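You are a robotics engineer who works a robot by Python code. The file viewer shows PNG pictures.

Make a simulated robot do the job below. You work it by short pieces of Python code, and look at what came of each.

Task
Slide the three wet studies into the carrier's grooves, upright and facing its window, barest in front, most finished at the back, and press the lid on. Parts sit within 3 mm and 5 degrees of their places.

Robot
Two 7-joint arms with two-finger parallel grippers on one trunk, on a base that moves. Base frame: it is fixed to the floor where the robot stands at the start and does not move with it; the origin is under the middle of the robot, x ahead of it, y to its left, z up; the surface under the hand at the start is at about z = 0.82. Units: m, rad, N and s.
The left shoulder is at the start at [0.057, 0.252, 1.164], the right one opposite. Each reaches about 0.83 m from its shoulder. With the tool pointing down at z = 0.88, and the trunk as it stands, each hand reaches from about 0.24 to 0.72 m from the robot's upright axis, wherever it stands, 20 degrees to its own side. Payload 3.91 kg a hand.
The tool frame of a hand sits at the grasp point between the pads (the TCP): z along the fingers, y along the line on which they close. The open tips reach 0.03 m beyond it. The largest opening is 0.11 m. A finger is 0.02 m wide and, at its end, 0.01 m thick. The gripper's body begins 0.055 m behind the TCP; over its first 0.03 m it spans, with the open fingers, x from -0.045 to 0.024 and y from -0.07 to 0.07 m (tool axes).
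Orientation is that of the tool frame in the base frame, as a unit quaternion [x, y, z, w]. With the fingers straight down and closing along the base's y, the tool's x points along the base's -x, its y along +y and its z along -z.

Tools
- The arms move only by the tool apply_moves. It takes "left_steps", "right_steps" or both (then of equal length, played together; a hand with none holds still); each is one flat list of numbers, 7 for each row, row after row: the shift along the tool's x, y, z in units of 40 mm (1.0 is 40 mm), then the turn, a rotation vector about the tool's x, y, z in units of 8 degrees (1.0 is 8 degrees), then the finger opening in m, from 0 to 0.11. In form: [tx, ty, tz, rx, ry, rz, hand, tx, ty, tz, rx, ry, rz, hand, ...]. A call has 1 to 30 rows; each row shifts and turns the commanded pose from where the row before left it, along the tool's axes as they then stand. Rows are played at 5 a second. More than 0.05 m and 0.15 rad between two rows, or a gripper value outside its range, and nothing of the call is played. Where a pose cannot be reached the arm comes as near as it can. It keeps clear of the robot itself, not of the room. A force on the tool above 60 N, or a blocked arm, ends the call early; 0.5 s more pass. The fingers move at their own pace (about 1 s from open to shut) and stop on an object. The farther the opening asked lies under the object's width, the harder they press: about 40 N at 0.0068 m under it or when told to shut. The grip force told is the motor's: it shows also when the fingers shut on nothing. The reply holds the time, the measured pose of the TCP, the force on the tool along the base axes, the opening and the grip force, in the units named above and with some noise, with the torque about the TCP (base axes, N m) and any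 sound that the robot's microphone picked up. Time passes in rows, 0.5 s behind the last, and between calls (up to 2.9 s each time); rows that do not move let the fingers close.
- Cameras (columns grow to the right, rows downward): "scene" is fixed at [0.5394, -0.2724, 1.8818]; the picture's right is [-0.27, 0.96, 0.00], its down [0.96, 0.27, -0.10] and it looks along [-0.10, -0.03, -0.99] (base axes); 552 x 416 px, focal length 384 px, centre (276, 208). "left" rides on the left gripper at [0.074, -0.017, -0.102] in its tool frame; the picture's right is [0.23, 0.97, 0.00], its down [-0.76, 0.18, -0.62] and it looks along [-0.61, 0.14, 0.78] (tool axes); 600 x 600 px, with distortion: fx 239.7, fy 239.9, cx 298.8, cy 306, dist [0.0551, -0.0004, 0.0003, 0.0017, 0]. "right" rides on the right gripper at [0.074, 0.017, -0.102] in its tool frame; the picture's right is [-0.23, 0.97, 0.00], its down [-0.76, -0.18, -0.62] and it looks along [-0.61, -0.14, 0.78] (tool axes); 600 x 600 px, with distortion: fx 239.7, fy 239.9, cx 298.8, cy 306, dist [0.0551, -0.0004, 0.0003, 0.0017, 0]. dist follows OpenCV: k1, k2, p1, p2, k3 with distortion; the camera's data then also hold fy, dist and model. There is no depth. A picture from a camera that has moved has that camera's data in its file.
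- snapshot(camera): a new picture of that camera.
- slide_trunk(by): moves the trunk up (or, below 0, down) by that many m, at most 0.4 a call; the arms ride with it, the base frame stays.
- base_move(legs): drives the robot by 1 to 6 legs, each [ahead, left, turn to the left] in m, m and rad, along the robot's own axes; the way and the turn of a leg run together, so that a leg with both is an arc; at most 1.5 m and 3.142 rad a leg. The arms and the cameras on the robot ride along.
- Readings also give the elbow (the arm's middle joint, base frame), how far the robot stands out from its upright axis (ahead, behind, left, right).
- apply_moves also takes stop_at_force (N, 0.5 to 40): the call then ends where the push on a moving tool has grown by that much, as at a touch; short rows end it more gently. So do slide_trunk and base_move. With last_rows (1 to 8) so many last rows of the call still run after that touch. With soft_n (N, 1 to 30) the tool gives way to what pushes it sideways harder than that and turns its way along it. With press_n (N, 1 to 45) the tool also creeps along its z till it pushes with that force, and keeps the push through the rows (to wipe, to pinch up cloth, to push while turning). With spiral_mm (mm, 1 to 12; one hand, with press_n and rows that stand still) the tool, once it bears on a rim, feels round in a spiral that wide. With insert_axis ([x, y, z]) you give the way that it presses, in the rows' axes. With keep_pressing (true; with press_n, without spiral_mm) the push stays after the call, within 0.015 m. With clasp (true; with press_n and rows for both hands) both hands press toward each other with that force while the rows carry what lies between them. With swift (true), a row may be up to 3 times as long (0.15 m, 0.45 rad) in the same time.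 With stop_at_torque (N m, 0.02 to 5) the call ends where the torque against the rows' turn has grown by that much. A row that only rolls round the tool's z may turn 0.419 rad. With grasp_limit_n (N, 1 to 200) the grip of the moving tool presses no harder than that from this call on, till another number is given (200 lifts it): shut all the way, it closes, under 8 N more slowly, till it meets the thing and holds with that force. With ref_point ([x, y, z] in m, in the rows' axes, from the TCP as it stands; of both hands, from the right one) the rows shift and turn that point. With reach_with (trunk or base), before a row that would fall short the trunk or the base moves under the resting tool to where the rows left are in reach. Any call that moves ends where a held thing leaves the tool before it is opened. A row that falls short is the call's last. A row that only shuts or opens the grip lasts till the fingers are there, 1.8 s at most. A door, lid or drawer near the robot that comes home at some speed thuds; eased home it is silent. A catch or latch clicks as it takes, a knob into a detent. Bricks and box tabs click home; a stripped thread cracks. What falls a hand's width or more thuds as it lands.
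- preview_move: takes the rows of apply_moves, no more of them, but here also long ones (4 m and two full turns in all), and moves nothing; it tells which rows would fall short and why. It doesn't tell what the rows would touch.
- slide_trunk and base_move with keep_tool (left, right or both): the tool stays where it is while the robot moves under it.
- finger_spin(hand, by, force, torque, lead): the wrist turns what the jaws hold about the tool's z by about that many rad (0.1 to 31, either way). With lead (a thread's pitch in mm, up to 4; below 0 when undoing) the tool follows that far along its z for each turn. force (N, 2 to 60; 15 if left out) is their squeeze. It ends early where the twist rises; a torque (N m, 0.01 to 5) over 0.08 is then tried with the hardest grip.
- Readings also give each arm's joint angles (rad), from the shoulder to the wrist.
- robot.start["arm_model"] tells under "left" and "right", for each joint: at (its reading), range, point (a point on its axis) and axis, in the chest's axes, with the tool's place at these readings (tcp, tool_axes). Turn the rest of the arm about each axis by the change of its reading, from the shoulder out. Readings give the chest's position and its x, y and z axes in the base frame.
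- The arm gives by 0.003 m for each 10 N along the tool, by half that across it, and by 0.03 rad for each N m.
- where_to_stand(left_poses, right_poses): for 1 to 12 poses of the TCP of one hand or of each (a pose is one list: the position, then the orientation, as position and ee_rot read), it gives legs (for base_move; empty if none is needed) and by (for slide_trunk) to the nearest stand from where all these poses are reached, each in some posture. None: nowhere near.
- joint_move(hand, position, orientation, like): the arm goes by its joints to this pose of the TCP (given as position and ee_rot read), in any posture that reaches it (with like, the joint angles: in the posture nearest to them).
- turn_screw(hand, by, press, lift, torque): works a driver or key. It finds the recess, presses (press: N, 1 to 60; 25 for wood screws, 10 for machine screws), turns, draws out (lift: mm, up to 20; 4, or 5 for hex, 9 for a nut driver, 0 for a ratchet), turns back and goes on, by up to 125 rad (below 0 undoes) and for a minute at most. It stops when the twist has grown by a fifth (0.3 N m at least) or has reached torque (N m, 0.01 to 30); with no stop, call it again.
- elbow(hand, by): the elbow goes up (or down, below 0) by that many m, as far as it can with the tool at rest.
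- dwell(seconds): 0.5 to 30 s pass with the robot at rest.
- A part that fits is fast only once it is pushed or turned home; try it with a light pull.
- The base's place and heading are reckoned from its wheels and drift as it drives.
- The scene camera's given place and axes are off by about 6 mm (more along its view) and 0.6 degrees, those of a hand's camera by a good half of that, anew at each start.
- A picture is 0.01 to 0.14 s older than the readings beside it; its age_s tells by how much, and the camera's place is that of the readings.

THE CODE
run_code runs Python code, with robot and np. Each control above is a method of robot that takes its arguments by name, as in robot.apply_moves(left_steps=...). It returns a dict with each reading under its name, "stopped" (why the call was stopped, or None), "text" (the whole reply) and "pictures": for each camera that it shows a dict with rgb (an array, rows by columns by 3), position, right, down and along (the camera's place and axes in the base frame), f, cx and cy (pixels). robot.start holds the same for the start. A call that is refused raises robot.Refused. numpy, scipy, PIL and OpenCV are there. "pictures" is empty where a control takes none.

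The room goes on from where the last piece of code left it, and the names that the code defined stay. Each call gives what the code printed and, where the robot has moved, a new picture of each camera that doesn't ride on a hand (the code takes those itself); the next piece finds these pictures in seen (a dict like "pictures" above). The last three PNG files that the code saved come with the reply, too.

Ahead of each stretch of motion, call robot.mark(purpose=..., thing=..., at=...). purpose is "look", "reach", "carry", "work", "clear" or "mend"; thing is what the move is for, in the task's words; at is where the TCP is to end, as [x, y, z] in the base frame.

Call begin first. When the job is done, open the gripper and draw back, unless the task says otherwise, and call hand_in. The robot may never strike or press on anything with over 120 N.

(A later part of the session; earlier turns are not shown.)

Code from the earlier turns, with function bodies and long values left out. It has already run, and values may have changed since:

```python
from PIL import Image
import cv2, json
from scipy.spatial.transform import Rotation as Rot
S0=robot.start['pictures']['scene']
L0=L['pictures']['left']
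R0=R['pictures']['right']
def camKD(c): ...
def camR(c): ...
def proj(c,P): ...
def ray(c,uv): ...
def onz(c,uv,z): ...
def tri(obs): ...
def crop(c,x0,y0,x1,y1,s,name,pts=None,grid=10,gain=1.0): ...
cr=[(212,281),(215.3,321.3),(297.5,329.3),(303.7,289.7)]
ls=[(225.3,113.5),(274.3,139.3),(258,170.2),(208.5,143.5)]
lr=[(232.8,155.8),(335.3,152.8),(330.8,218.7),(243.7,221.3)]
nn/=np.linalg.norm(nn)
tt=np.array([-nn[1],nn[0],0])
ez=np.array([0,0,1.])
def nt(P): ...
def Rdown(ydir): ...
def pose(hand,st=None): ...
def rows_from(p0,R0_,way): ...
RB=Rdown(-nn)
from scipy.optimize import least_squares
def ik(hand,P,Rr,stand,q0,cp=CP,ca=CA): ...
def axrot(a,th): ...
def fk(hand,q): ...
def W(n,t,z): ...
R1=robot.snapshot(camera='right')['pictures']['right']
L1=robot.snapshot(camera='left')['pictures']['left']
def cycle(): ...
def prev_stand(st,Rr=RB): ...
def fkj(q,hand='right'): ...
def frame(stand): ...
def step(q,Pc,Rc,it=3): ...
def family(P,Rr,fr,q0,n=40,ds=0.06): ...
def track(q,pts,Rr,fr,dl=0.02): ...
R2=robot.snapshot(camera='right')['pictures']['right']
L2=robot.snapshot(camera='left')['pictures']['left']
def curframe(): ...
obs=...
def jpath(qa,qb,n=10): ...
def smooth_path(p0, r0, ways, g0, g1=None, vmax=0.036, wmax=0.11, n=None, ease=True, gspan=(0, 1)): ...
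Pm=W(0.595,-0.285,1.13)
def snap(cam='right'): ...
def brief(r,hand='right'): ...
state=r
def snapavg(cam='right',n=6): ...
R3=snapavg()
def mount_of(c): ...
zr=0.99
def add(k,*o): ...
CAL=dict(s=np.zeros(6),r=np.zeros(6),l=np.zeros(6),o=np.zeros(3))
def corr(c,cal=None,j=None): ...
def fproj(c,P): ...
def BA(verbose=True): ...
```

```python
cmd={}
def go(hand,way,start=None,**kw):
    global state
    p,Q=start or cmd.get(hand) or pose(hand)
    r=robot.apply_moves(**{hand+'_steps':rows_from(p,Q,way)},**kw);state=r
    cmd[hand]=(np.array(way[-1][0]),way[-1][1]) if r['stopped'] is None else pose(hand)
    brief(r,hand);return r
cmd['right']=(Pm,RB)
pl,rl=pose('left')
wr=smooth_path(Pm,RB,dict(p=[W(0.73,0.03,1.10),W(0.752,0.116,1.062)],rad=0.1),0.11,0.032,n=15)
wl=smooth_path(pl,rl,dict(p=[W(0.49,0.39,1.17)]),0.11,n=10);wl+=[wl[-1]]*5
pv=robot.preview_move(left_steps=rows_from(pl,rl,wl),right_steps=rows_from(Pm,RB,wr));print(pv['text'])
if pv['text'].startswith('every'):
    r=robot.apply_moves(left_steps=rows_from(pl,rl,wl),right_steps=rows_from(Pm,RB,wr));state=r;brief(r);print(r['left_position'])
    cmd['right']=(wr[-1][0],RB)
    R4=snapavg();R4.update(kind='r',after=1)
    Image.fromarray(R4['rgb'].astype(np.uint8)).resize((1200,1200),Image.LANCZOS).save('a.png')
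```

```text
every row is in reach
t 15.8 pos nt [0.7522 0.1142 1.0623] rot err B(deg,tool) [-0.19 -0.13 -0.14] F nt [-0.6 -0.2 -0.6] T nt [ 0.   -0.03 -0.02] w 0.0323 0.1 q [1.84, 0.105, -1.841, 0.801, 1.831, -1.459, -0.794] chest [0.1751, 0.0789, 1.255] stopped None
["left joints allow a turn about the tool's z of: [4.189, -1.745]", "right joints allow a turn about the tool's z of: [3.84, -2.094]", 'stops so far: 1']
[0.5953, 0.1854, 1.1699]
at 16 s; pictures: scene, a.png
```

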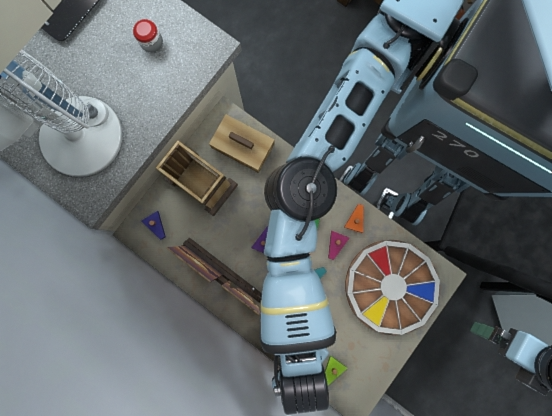

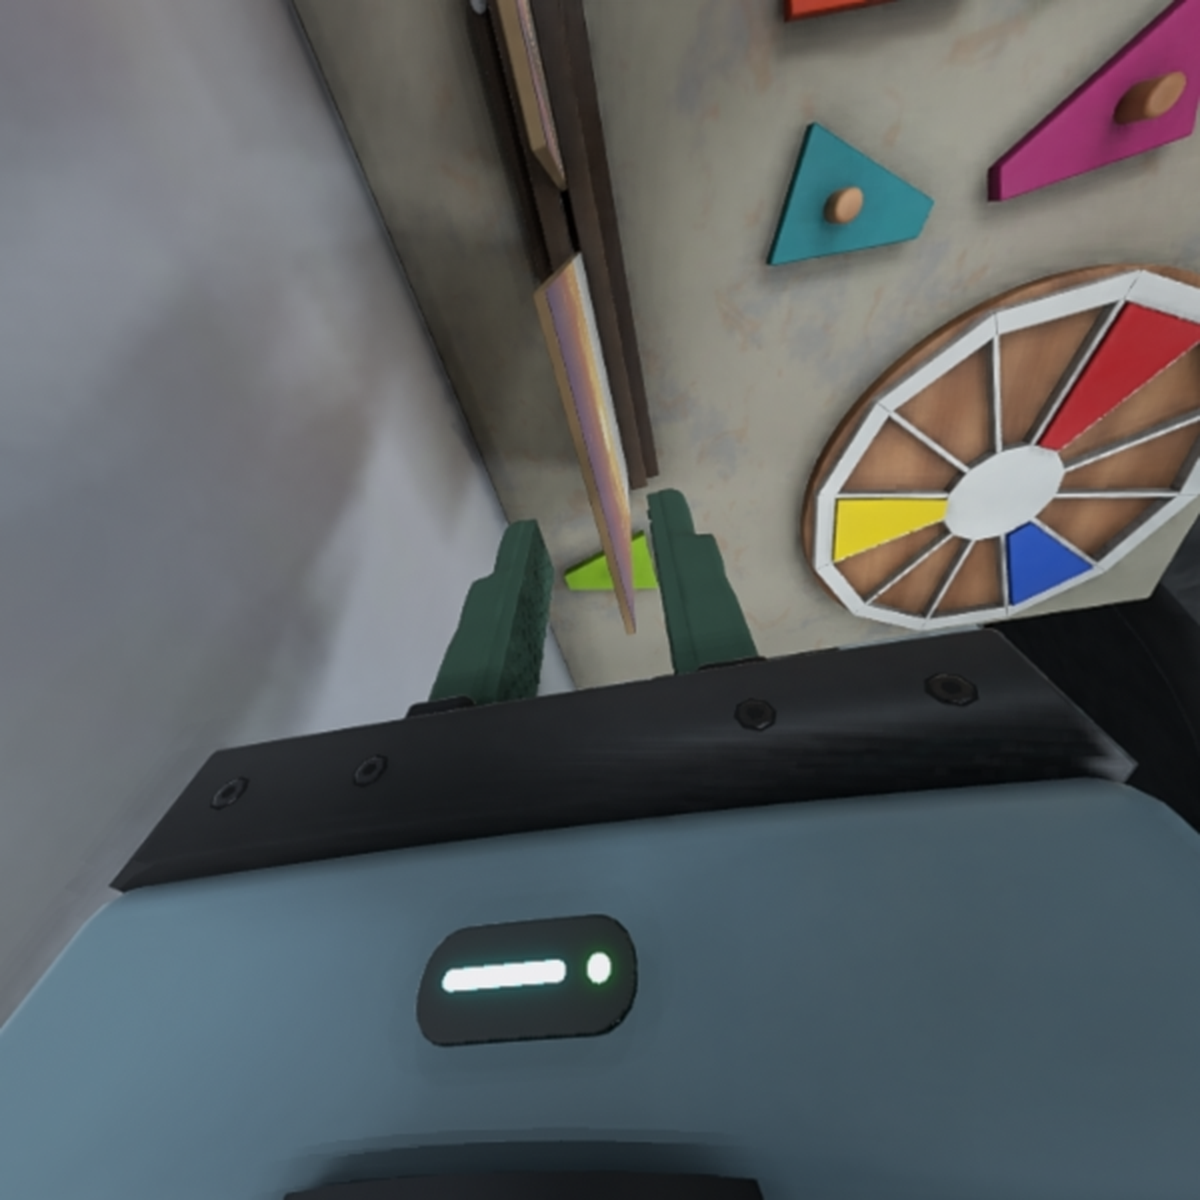

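```python
crop(R4,240,50,340,170,11,'a.png',gain=1.4)
crop(R4,240,210,360,345,10,'b.png',gain=1.4)
crop(R4,380,30,600,140,6,'c.png',gain=1.2)
```

```text
at 16 s; pictures: a.png, b.png, c.png
```

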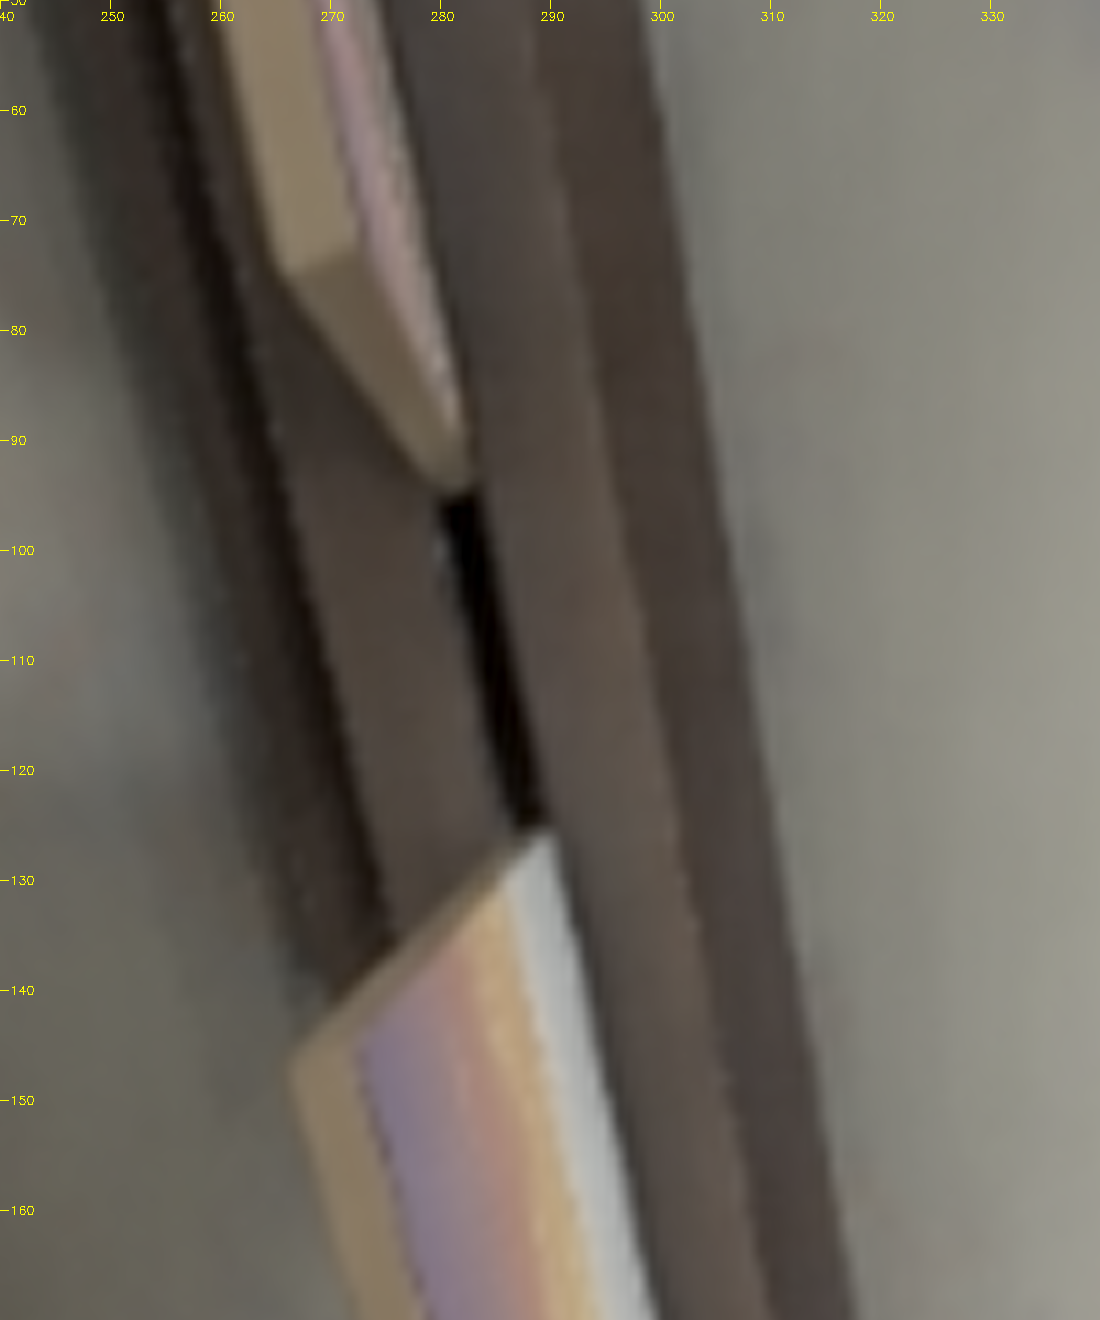

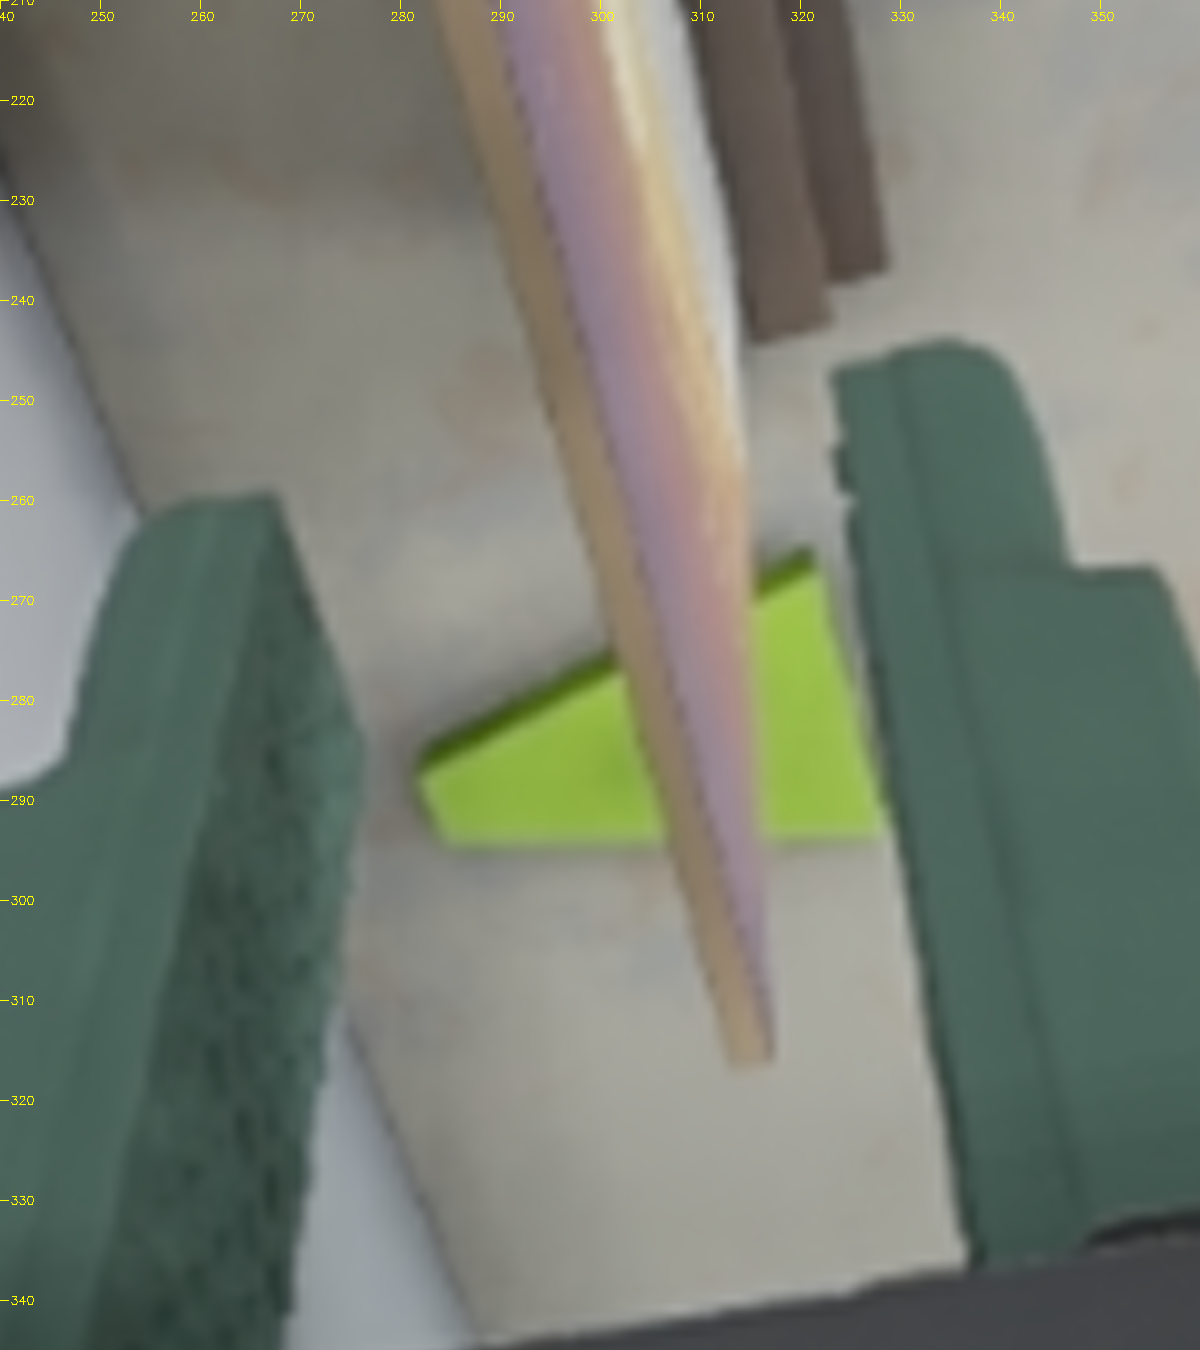

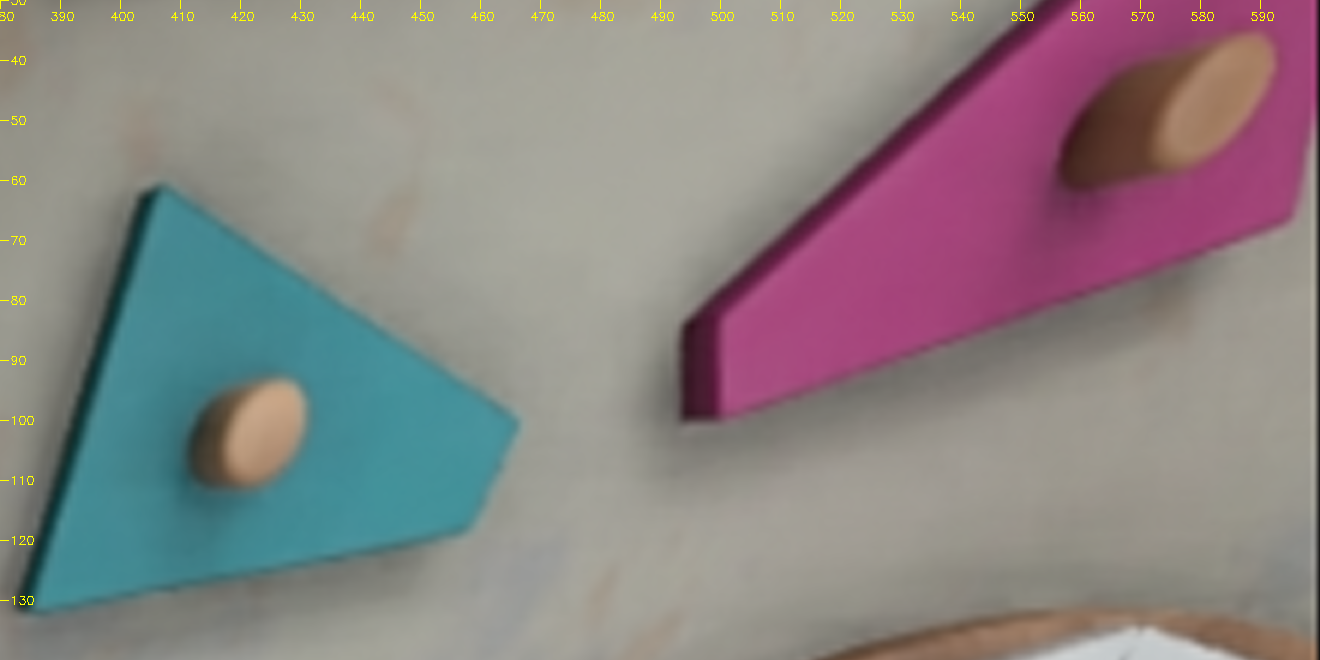

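```python
add('p3a',(R4,(269.3,145.5)));add('p3b',(R4,(315.2,316.7)));add('p2b',(S0,(266.9,321)),(R4,(269,73.9)));add('kt',(R4,(424.3,102.2)));add('km',(R4,(582.6,46.7)))
X=BA()
c=corr(R4)
for uv in [(266.4,146.4),(272.3,144.7),(312.9,317.1),(317.6,316.3),(265.5,75.2),(272.5,72.6)]: print(nt(onz(c,uv,1.006)))
for uv in [(279.8,96),(283.4,95),(286,124.5),(289.6,124),(315.5,244.5)]: print('slot',nt(onz(c,uv,0.846)))
Qt=Rot.from_quat(R4['tq']).as_matrix()
for uv in [(267.5,259.3),(276.3,283),(323,247.3)]:
    o,d=ray(c,uv);o=Qt.T@(o-R4['tp']);d=Qt.T@d;print('tip',o+d*(0.03-o[2])/d[2])
print(nt(R4['tp']),mount_of(R4)[0])
```

```text
{'s': array([-0.0028, -0.0006,  0.0007,  0.0042, -0.0006,  0.0114]), 'r': array([ 0.0006,  0.002 ,  0.    , -0.001 ,  0.0052,  0.0002]), 'l': array([-0.002 , -0.0009,  0.0005, -0.0006,  0.0017, -0.0018]), 'o': array([0.0027, 0.0001, 0.0052])} cost 19.705457742600007 231
p1a [ 0.7557 -0.2529  1.0076] [0.7, 0.3, 0.3]
p1b [ 0.7557 -0.1262  1.0059] [0.5, 0.1, 0.5]
p2a [ 0.7469 -0.1015  1.0056] [0.2, 0.6, 0.1, 0.2]
p3a [0.7529 0.0515 1.0076] [0.8, 0.1, 0.1]
p3b [0.7513 0.179  1.006 ] [0.9, 0.1, 0.2, 0.3]
dot [ 0.7297 -0.0377  0.8284] [0.1, 0.1, 0.1, 0.1, 0.2]
cA [ 0.5474 -0.4001  0.9813] [0.1, 0.1, 0.0]
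cB [ 0.6313 -0.399   0.9813] [0.4, 0.4, 0.0, 0.2]
cC [ 0.6293 -0.2586  0.9813] [0.3, 0.2, 0.3, 0.4]
cD [ 0.5455 -0.2601  0.9813] [0.2, 0.0, 0.2, 0.4]
kb [ 0.7587 -0.3626  0.8463] [0.0, 0.1, 0.4]
kp [ 0.6168 -0.092   0.8463] [0.1, 0.1]
ky [ 0.4938 -0.093   0.8462] [0.1, 0.4, 0.6]
kg [ 0.5157 -0.012   0.8463] [0.1, 0.2, 0.1]
kr [ 0.5918 -0.0145  0.8462] [0.2, 0.2]
km [0.4911 0.066  0.8464] [0.3, 0.2, 0.0]
ko [0.4138 0.0724 0.8464] [0.3, 0.2]
kt [0.6141 0.0666 0.8463] [0.0, 0.1, 0.0]
l0 [ 0.4032 -0.3873  0.8664] [0.2, 0.1, 0.4, 0.2]
l1 [ 0.3776 -0.239   0.8663] [0.2, 0.1, 0.2, 0.2]
l2 [ 0.4703 -0.223   0.8662] [0.9, 0.3, 0.2, 0.2]
l3 [ 0.4961 -0.3718  0.8663] [0.1, 0.2, 0.2, 0.0]
p2b [0.7445 0.0267 1.0118] [0.0, 0.0]
[0.7547 0.0515 1.006 ]
[0.7514 0.0515 1.006 ]
[0.7537 0.1789 1.006 ]
[0.7495 0.1789 1.006 ]
[0.7466 0.0261 1.006 ]
[0.7432 0.026  1.006 ]
slot [0.7508 0.0277 0.846 ]
slot [0.7471 0.0278 0.846 ]
slot [0.7504 0.0495 0.846 ]
slot [0.7467 0.05   0.846 ]
slot [0.7444 0.1856 0.846 ]
tip [ 0.0106 -0.0162  0.03  ]
tip [-0.0071 -0.0159  0.03  ]
tip [0.0105 0.0181 0.03  ]
[0.7522 0.1142 1.0623] [ 0.0748  0.0191 -0.1015]
at 16 s; pictures: none, as the robot has not moved
```

```python
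RB2=Rot.from_euler('z',np.radians(0.9))*RB
G3=W(0.7487,0.1175,1.020)
robot.mark(purpose='reach',thing='barest study',at=list(G3))
way=smooth_path(*cmd['right'],dict(p=[G3],r=RB2),0.032,0.02,n=4)
way+=[(G3,RB2,0.0)]
r=go('right',way)
R5=snapavg();R5.update(kind='r',after=1);print(mount_of(R5)[0])
Image.fromarray(R5['rgb'].astype(np.uint8)).resize((1200,1200),Image.LANCZOS).save('a.png')
```

```text
t 17.5 pos nt [0.7482 0.1176 1.0206] rot err B(deg,tool) [-0.25 -0.03 -0.88] F nt [-0.7 -0.3  0.7] T nt [-0.01 -0.01 -0.01] w 0.0031 40.7 q [1.78, 0.087, -1.887, 0.789, 1.831, -1.388, -0.806] chest [0.1738, 0.0783, 1.2556] stopped None
["right joints allow a turn about the tool's z of: [3.84, -2.094]", 'stops so far: 1']
[ 0.0743  0.0168 -0.1018]
at 18 s; pictures: scene, a.png
```

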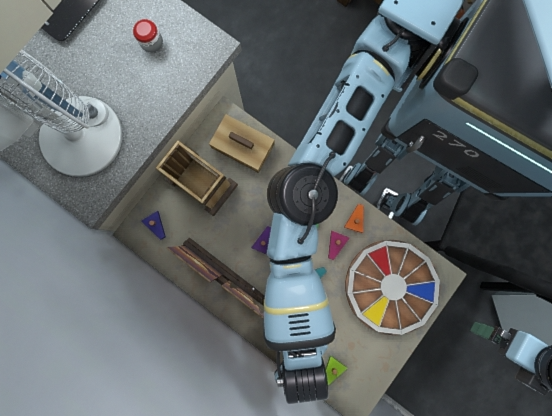

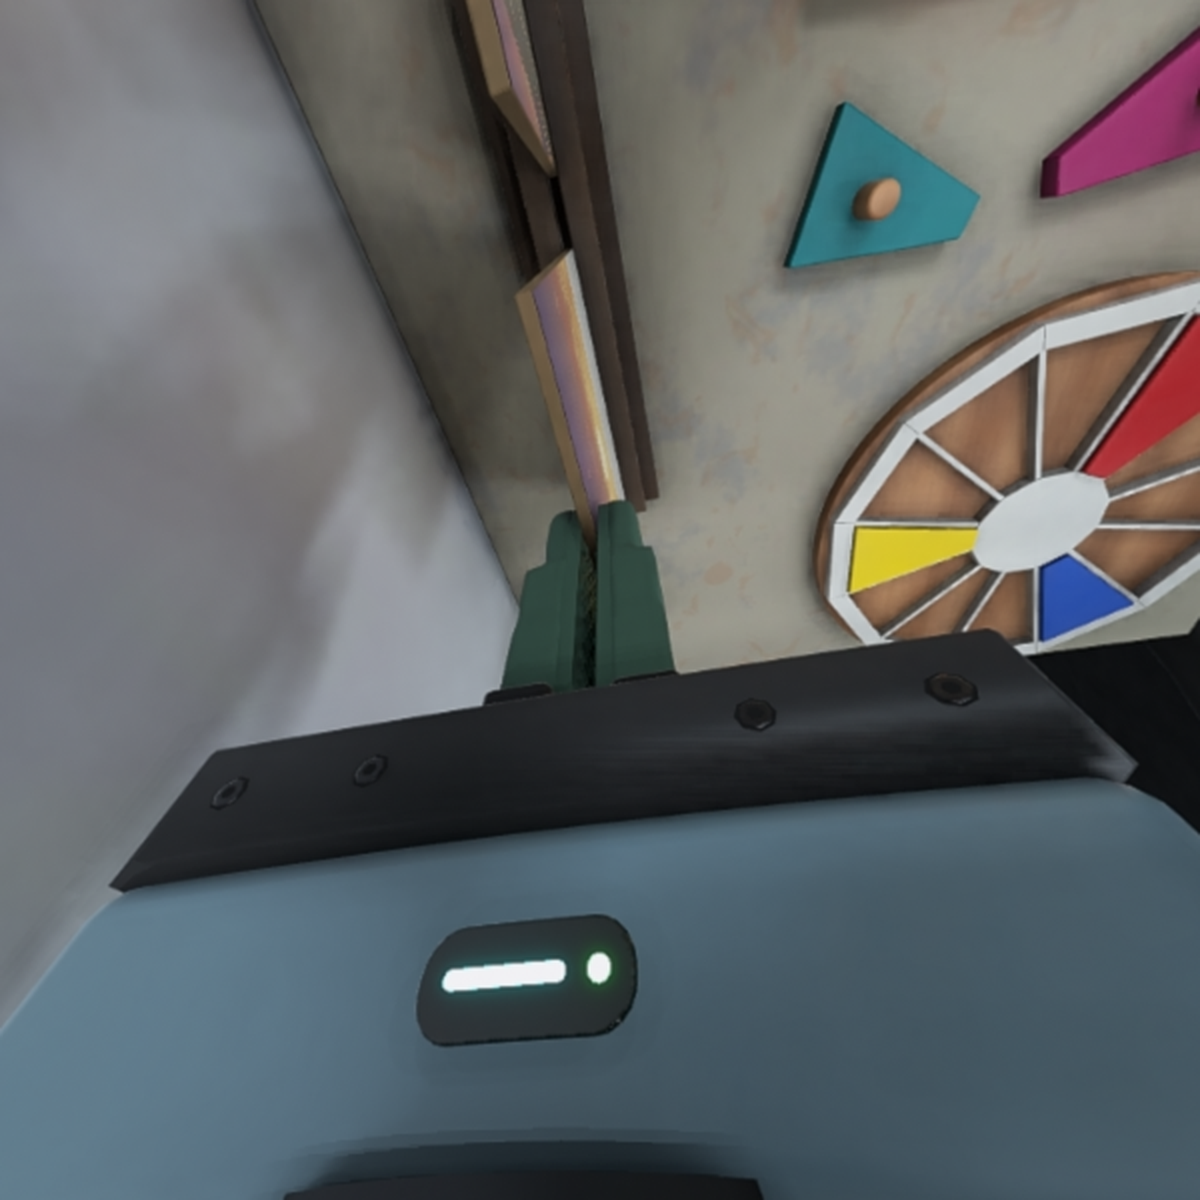

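```python
c=corr(R3);zr=0.981
gp=[(240.5,67.8),(248,65.2),(269.1,57),(277,54.1),(298.8,45.2),(307,42.2),(286.7,227.3),(291.8,225.9),(306.5,222.3),(312.1,220.8),(326.7,216.7),(332.5,215.4)]
g=np.array([nt(onz(c,uv,zr)) for uv in gp]);print(g)
inner=np.array([nt(onz(c,uv,zr)) for uv in [(322.2,25.5),(224,64.3),(277.3,233.7),(344.5,217.1)]]);print(inner)
GR=[(g[i]+g[i+1]+g[i+6]+g[i+7])/4 for i in (4,2,0)];print('grooves front..back',GR)
H3=W(GR[0][0],GR[0][1],1.183)
robot.mark(purpose='carry',thing='barest study',at=list(W(GR[0][0],GR[0][1],1.02)))
way=smooth_path(*cmd['right'],dict(p=[G3+ez*0.055,W(0.68,0.07,1.13),W(0.59,-0.13,1.187),H3],rad=[0.027,0.05,0.08]),0.0,vmax=0.032)
way+=[way[-1]]
for P,Q,g_ in way: print(nt(P))
pv=robot.preview_move(right_steps=rows_from(*cmd['right'],way));print(pv['text'])
```

```text
[[ 0.614  -0.3889  0.981 ]
 [ 0.6082 -0.3889  0.981 ]
 [ 0.592  -0.3891  0.981 ]
 [ 0.5861 -0.3891  0.981 ]
 [ 0.5701 -0.3894  0.981 ]
 [ 0.5643 -0.3893  0.981 ]
 [ 0.6118 -0.2696  0.981 ]
 [ 0.6062 -0.2698  0.981 ]
 [ 0.5903 -0.2699  0.981 ]
 [ 0.5843 -0.27    0.981 ]
 [ 0.5689 -0.2705  0.981 ]
 [ 0.5629 -0.2704  0.981 ]]
[[ 0.5529 -0.3938  0.981 ]
 [ 0.6249 -0.3931  0.981 ]
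 [ 0.6235 -0.2653  0.981 ]
 [ 0.5512 -0.2657  0.981 ]]
grooves front..back [array([ 0.5666, -0.3299,  0.981 ]), array([ 0.5882, -0.3295,  0.981 ]), array([ 0.61  , -0.3293,  0.981 ])]
[0.7487 0.1175 1.0327]
[0.748  0.117  1.0581]
[0.7353 0.1082 1.0851]
[0.7137 0.0933 1.103 ]
[0.693  0.0755 1.1192]
[0.675  0.053  1.1325]
[0.6605 0.0266 1.1424]
[ 0.6479 -0.0014  1.1504]
[ 0.6352 -0.0295  1.1584]
[ 0.6226 -0.0575  1.1663]
[ 0.6107 -0.0861  1.1736]
[ 0.6005 -0.1156  1.1792]
[ 0.5921 -0.146   1.183 ]
[ 0.5855 -0.177   1.1851]
[ 0.5808 -0.2084  1.1854]
[ 0.5771 -0.24    1.1848]
[ 0.5734 -0.2715  1.1842]
[ 0.5697 -0.3031  1.1835]
[ 0.5675 -0.322   1.1832]
[ 0.5666 -0.3299  1.183 ]
[ 0.5666 -0.3299  1.183 ]
every row is in reach
at 18 s; pictures: scene
```

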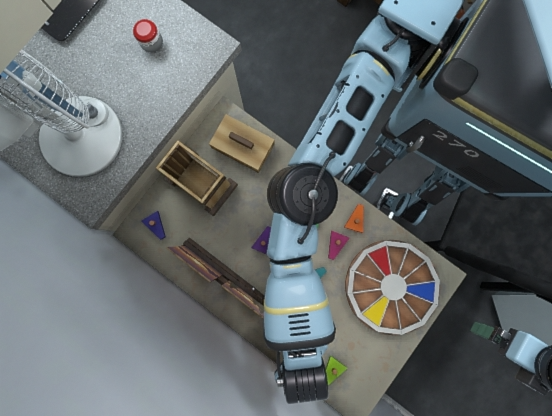

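```python
def ont(c,uv,t):
    o,d=ray(c,uv);return o+d*(t-o@tt)/(d@tt)
print('floor',nt(ont(c,(293.5,190),-0.27)),nt(ont(c,(318,182.5),-0.2703)))
H3=W(GR[0][0],GR[0][1],1.186)
way=smooth_path(*cmd['right'],dict(p=[G3+ez*0.058,W(0.68,0.07,1.135),W(0.59,-0.13,1.19),H3],rad=[0.027,0.05,0.08]),0.0,vmax=0.032)
way+=[way[-1]]
pv=robot.preview_move(right_steps=rows_from(*cmd['right'],way));print(pv['text'])
if pv['text'].startswith('every'):
    r=go('right',way)
    R6=snapavg();R6.update(kind='r',after=1);print(mount_of(R6)[0])
    Image.fromarray(R6['rgb'].astype(np.uint8)).resize((1200,1200),Image.LANCZOS).save('a.png')
    crop(R6,210,70,350,280,6,'b.png',gain=1.4)
```

```text
floor [ 0.6071 -0.27    0.8321] [ 0.5688 -0.2703  0.828 ]
every row is in reach
t 22.2 pos nt [ 0.5668 -0.3298  1.1859] rot err B(deg,tool) [ 0.06 -0.09 -0.81] F nt [-0.  -1.1 -0.5] T nt [-0.04 -0.01  0.02] w 0.0031 40.1 q [2.267, 1.417, -1.824, 1.728, 1.7, -1.841, -1.155] chest [0.1716, 0.0793, 1.2585] stopped None
["right joints allow a turn about the tool's z of: [4.014, -1.745]", 'stops so far: 1']
[ 0.0747  0.0169 -0.1016]
at 22 s; pictures: scene, a.png, b.png
```

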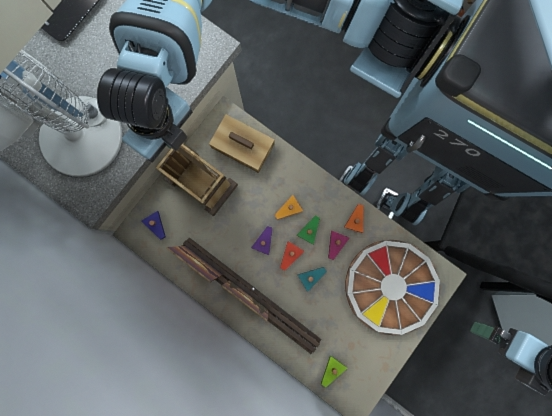

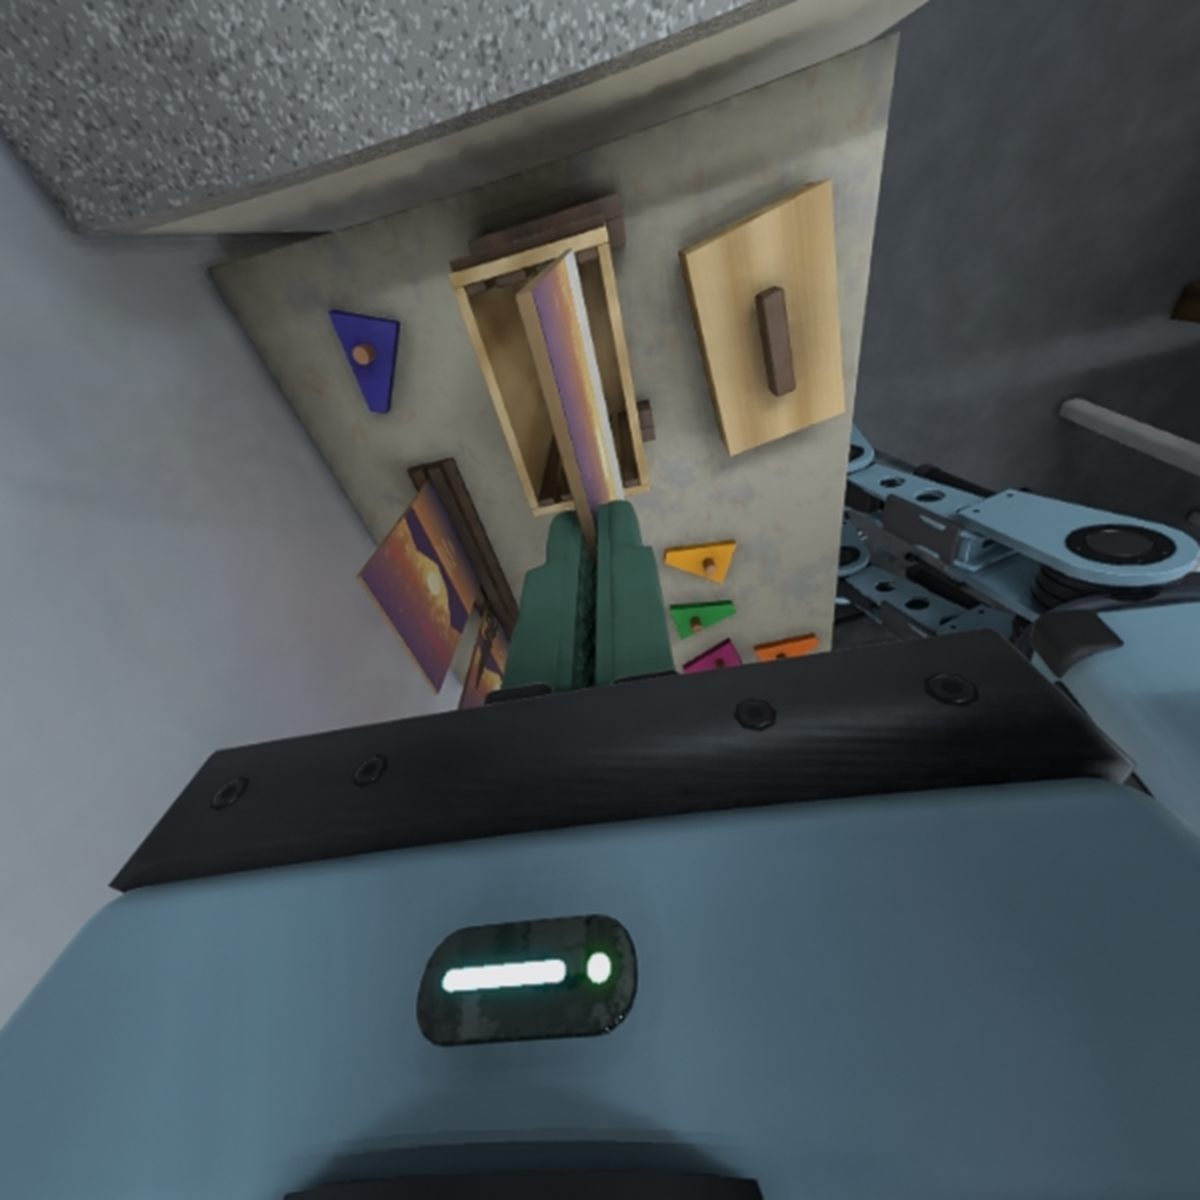

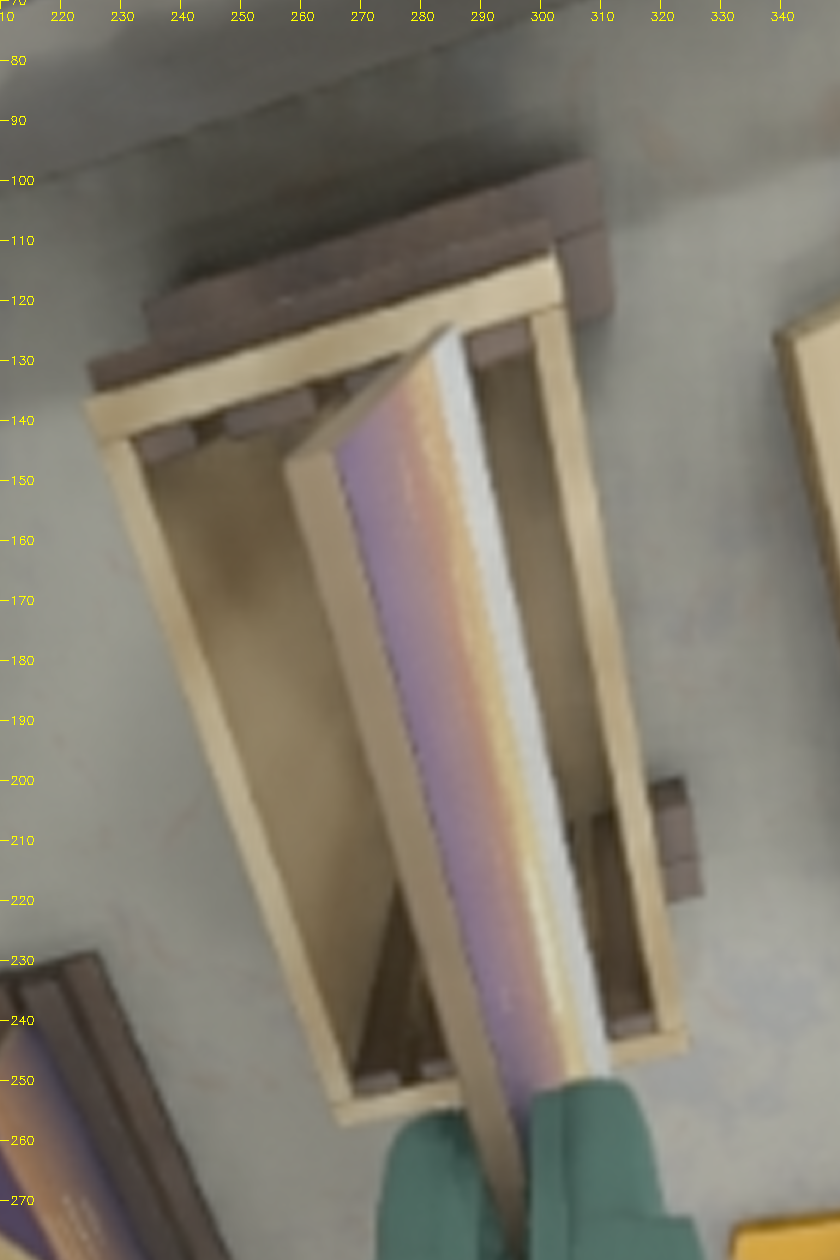

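```python
crop(R6,250,105,315,160,20,'a.png',gain=1.4,grid=5)
crop(R6,260,215,330,265,20,'b.png',gain=1.4,grid=5)
from scipy.ndimage import map_coordinates
def edge_pts(c,A,B,sign,n=20,half=2.5,chan=(0.3,0.4,0.3),lo=0.1,hi=0.9):
    """subpixel edge points along the projection of 3D segment A-B; sign: +1 brighter on the right-hand normal"""
    g=(np.asarray(c['rgb'],np.float32)*np.array(chan)).sum(2);out=[]
    for s in np.linspace(lo,hi,n):
        p=fproj(c,A+(B-A)*s)[0];d=fproj(c,A+(B-A)*(s+0.01))[0]-p;d/=np.linalg.norm(d);nr=np.array([-d[1],d[0]])
        k=np.arange(-half,half+0.01,0.1);pr=0
        for a in (-1,0,1):
            q=p+k[:,None]*nr+a*d;pr=pr+map_coordinates(g,[q[:,1],q[:,0]],order=3,mode='nearest',prefilter=True) if False else pr+cv2.remap(g.astype(np.float32),q[:,0].astype(np.float32)[None],q[:,1].astype(np.float32)[None],cv2.INTER_CUBIC)[0]
        gr=np.gradient(pr);gr=np.abs(gr) if sign==0 else gr*sign
        gr=np.convolve(gr,np.hanning(9),'same');i=gr.argmax();w=np.clip(gr-0.5*gr[i],0,None)*(np.abs(k-k[i])<1.3)
        if gr[i]>0 and w.sum()>0: out.append((p+nr*(w@k)/w.sum(),gr[i]))
    return out
def fit_line(c,A,B,sign,z,**kw):
    e=edge_pts(c,A,B,sign,**kw);P=np.array([nt(onz(c,uv,z)) for uv,_ in e])
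    ax=1 if abs(nt(B-A)[1])>abs(nt(B-A)[0]) else 0;ok=np.ones(len(P),bool)
    for _ in range(3):
        co=np.polyfit(P[ok,ax],P[ok,1-ax],1);rs=P[:,1-ax]-np.polyval(co,P[:,ax]);ok=np.abs(rs)<max(2.5*np.median(np.abs(rs))*1.48,5e-5)
    mid=(nt(A)[ax]+nt(B)[ax])/2
    return np.polyval(co,mid),np.degrees(np.arctan(co[0]))*(-1 if ax==1 else 1),rs[ok].std(),ok.sum(),co
def car_edges(c,z=0.981,which='all',cen=(0.5883,-0.3295),yaw=0.8):
    a=np.radians(yaw);u=np.array([np.cos(a),np.sin(a)]);v=np.array([-u[1],u[0]])
    def Pq(x,y): q=np.array(cen)+u*x+v*y;return W(q[0],q[1],z)
    out={}
    for nm,(x,sg) in dict(front_out=(-0.042,1),front_in=(-0.036,-1),back_in=(0.036,1),back_out=(0.042,-1)).items():
        out[nm]=fit_line(c,Pq(x,-0.06),Pq(x,0.06),sg,z,half=2.0,chan=(1,0,-1) if 'out' in nm else (0.4,0.4,0.2))
    for nm,(y,sg) in dict(right_out=(-0.070,-1),right_in=(-0.064,1),left_in=(0.064,-1),left_out=(0.070,1)).items():
        out[nm]=fit_line(c,Pq(-0.036,y),Pq(0.036,y),sg,z,half=2.0,chan=(1,0,-1) if nm=='left_out' else (0.4,0.4,0.2))
    for k,v_ in out.items(): print(k,f'{v_[0]:.4f} yaw {v_[1]:.2f} sd {v_[2]*1000:.2f} n {v_[3]}')
    return out
print('R3');e3=car_edges(corr(R3));print('R6');e6=car_edges(corr(R6))
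```

```text
R3
front_out 0.5465 yaw 0.73 sd 0.06 n 18
front_in 0.5523 yaw 0.81 sd 0.10 n 20
back_in 0.6244 yaw 0.77 sd 0.09 n 20
back_out 0.6304 yaw 0.80 sd 0.05 n 19
right_out -0.3996 yaw 0.81 sd 0.03 n 20
right_in -0.3938 yaw 0.82 sd 0.02 n 18
left_in -0.2653 yaw 0.92 sd 0.09 n 20
left_out -0.2593 yaw 0.75 sd 0.09 n 20
R6
front_out 0.5475 yaw 0.75 sd 0.07 n 20
front_in 0.5536 yaw 0.75 sd 0.07 n 20
back_in 0.6255 yaw 0.90 sd 0.09 n 20
back_out 0.6313 yaw 0.83 sd 0.09 n 20
right_out -0.3996 yaw 0.87 sd 0.05 n 20
right_in -0.3937 yaw 1.00 sd 0.08 n 18
left_in -0.2652 yaw -0.62 sd 1.35 n 17
left_out -0.2588 yaw 0.74 sd 0.73 n 20
at 22 s; pictures: a.png, b.png
```

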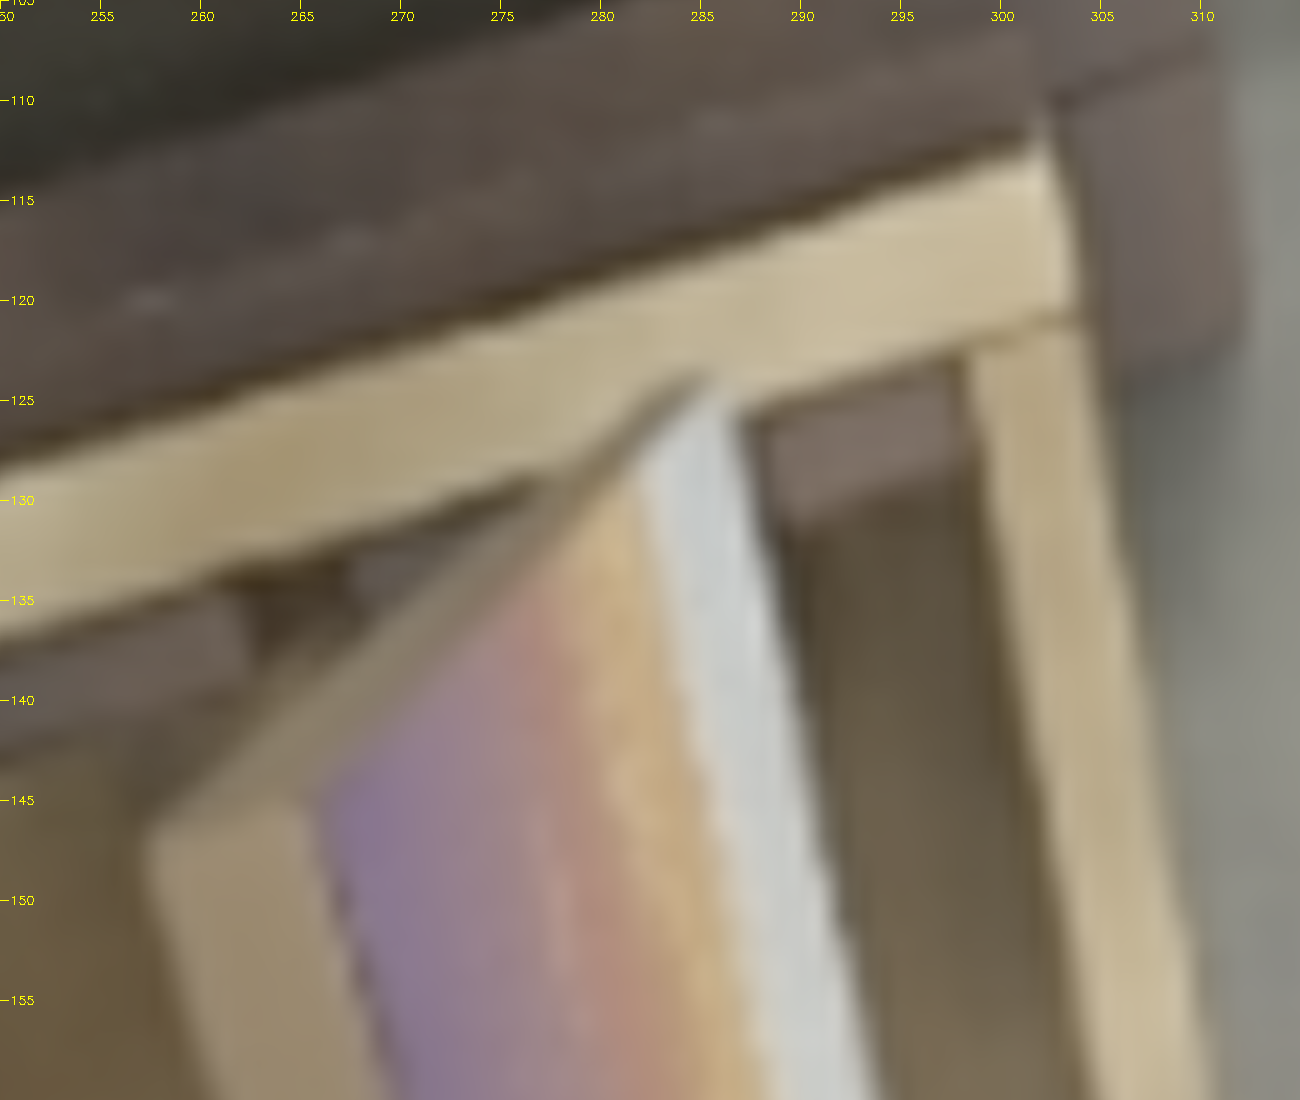

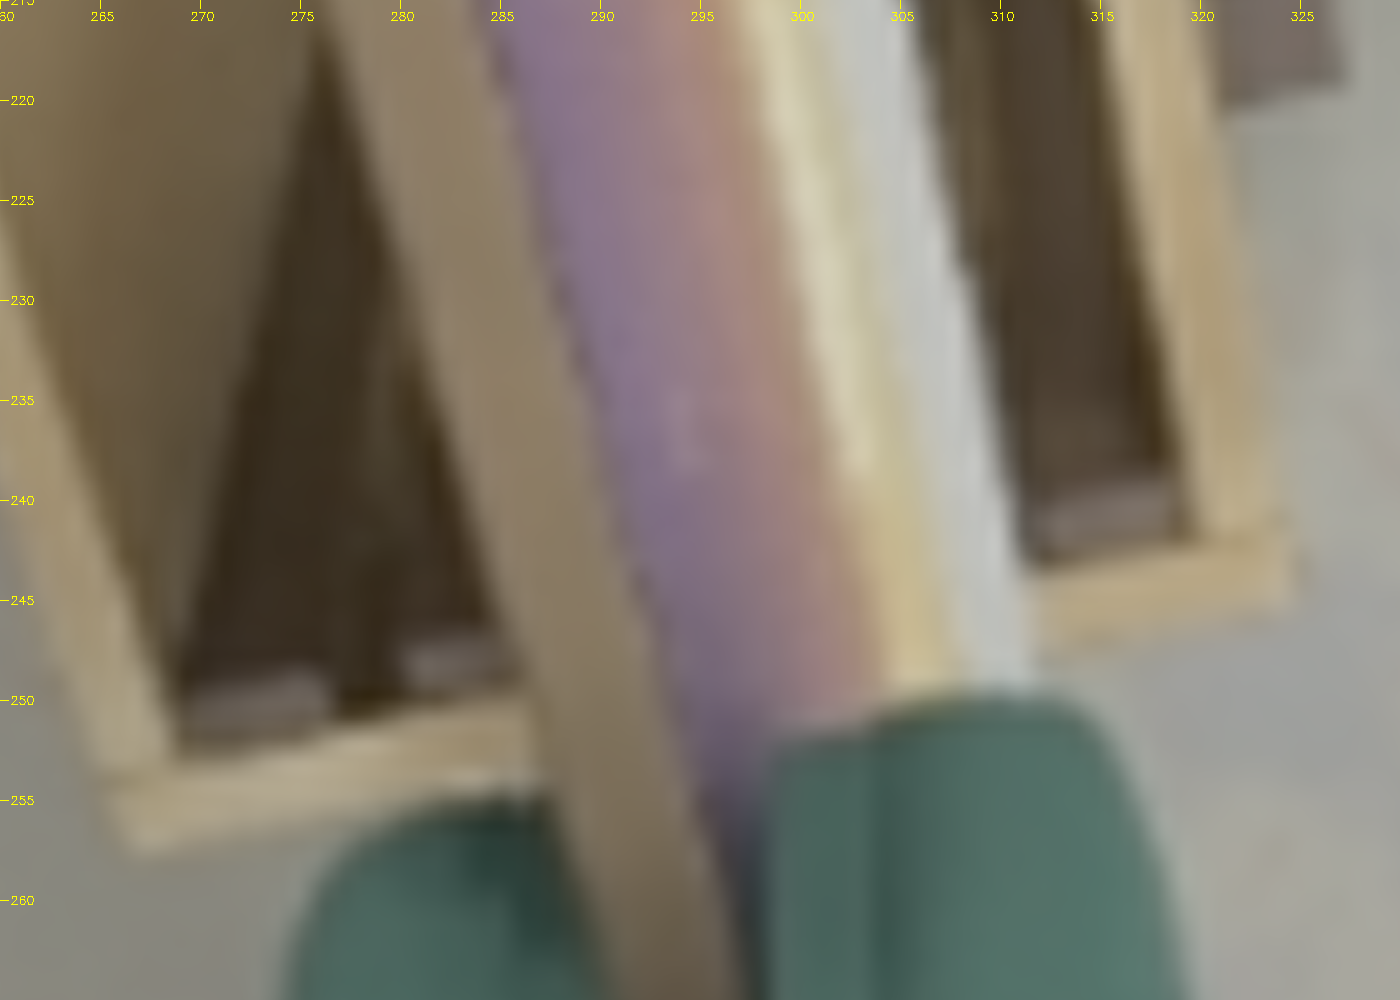

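```python
def plane_of(c,pts):
    D=np.array([ray(c,uv)[1] for uv,_ in pts]);ok=np.ones(len(D),bool)
    for _ in range(3):
        nrm=np.linalg.svd(D[ok])[2][-1];rs=D@nrm;ok=np.abs(rs)<max(3.7*np.median(np.abs(rs)),2e-4)
    return nrm,rs[ok].std()*240,ok.sum()
def panel_meas(c,tcp,bot_chan=(0.2,0.3,0.5),bot_sign=1,guess=None,drop=0.1925,show=True,yaw=0.85):
    o=np.array(c['position']);zt=tcp[2]-(drop-0.178);zb=tcp[2]-drop
    a=np.radians(yaw);u=np.cos(a)*nn+np.sin(a)*tt;v=np.cross(ez,u)
    if guess is None: TF=onz(c,(265.7,144.6),zt);BF=onz(c,(286,123.7),zb)
    else: TF=onz(c,guess[0],zt);BF=onz(c,guess[1],zb)
    eb=edge_pts(c,BF,BF+v*0.127,bot_sign,n=30,half=1.8,chan=bot_chan,lo=0.06,hi=0.92)
    et=edge_pts(c,TF,TF+v*0.05,-1,n=20,half=2.5,chan=(0,-1,1))
    es=edge_pts(c,TF,BF,0,n=20,half=1.5,chan=(0.3,-1,1),lo=0.03,hi=0.95) 
    pb,pt_,ps=[plane_of(c,e) for e in (eb,et,es)]
    def hit(n1,n2,z):
        d=np.cross(n1,n2);return o+d*(z-o[2])/d[2]
    BFc=hit(pb[0],ps[0],zb);TFc=hit(pt_[0],ps[0],zt)
    def line(nrm,z,t):  # n at given t,z on plane
        n_=-(nrm@(t*tt+z*ez-o))/(nrm@nn);return n_
    tc=nt(BFc)[1]+0.0635
    yb=-np.degrees(np.arctan((line(pb[0],zb,tc+0.05)-line(pb[0],zb,tc-0.05))/0.1));yt=-np.degrees(np.arctan((line(pt_[0],zt,tc+0.05)-line(pt_[0],zt,tc-0.05))/0.1))
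    print('fit sd px',[(round(p[1],2),p[2]) for p in (pb,pt_,ps)])
    print('bottom near corner',nt(BFc),'top near corner',nt(TFc))
    print(f'bottom front n at mid {line(pb[0],zb,tc):.4f} yaw {yb:.2f}; top front n at mid {line(pt_[0],zt,tc):.4f} yaw {yt:.2f}')
    if show: crop(c,245,110,325,265,8,'a.png',gain=1.3,pts=[p for p,_ in eb+et+es]+list(fproj(c,[BFc,TFc])))
    return dict(nb=line(pb[0],zb,tc)+0.0016,tb=tc,ntop=line(pt_[0],zt,tc)+0.0016,ttop=nt(TFc)[1]+0.0635,yaw=yb)
m6=panel_meas(corr(R6),R6['tp']);print(m6)
```

```text
fit sd px [(np.float64(0.09), np.int64(30)), (np.float64(0.04), np.int64(20)), (np.float64(0.03), np.int64(20))]
bottom near corner [ 0.5659 -0.3959  0.9934] top near corner [ 0.5663 -0.3957  1.1714]
bottom front n at mid 0.5650 yaw 0.85; top front n at mid 0.5655 yaw 0.77
{'nb': np.float64(0.56655637019197), 'tb': np.float64(-0.33240274930490754), 'ntop': np.float64(0.5670715673022105), 'ttop': np.float64(-0.33216666445418064), 'yaw': np.float64(0.8517164888895644)}
at 22 s; pictures: a.png
```

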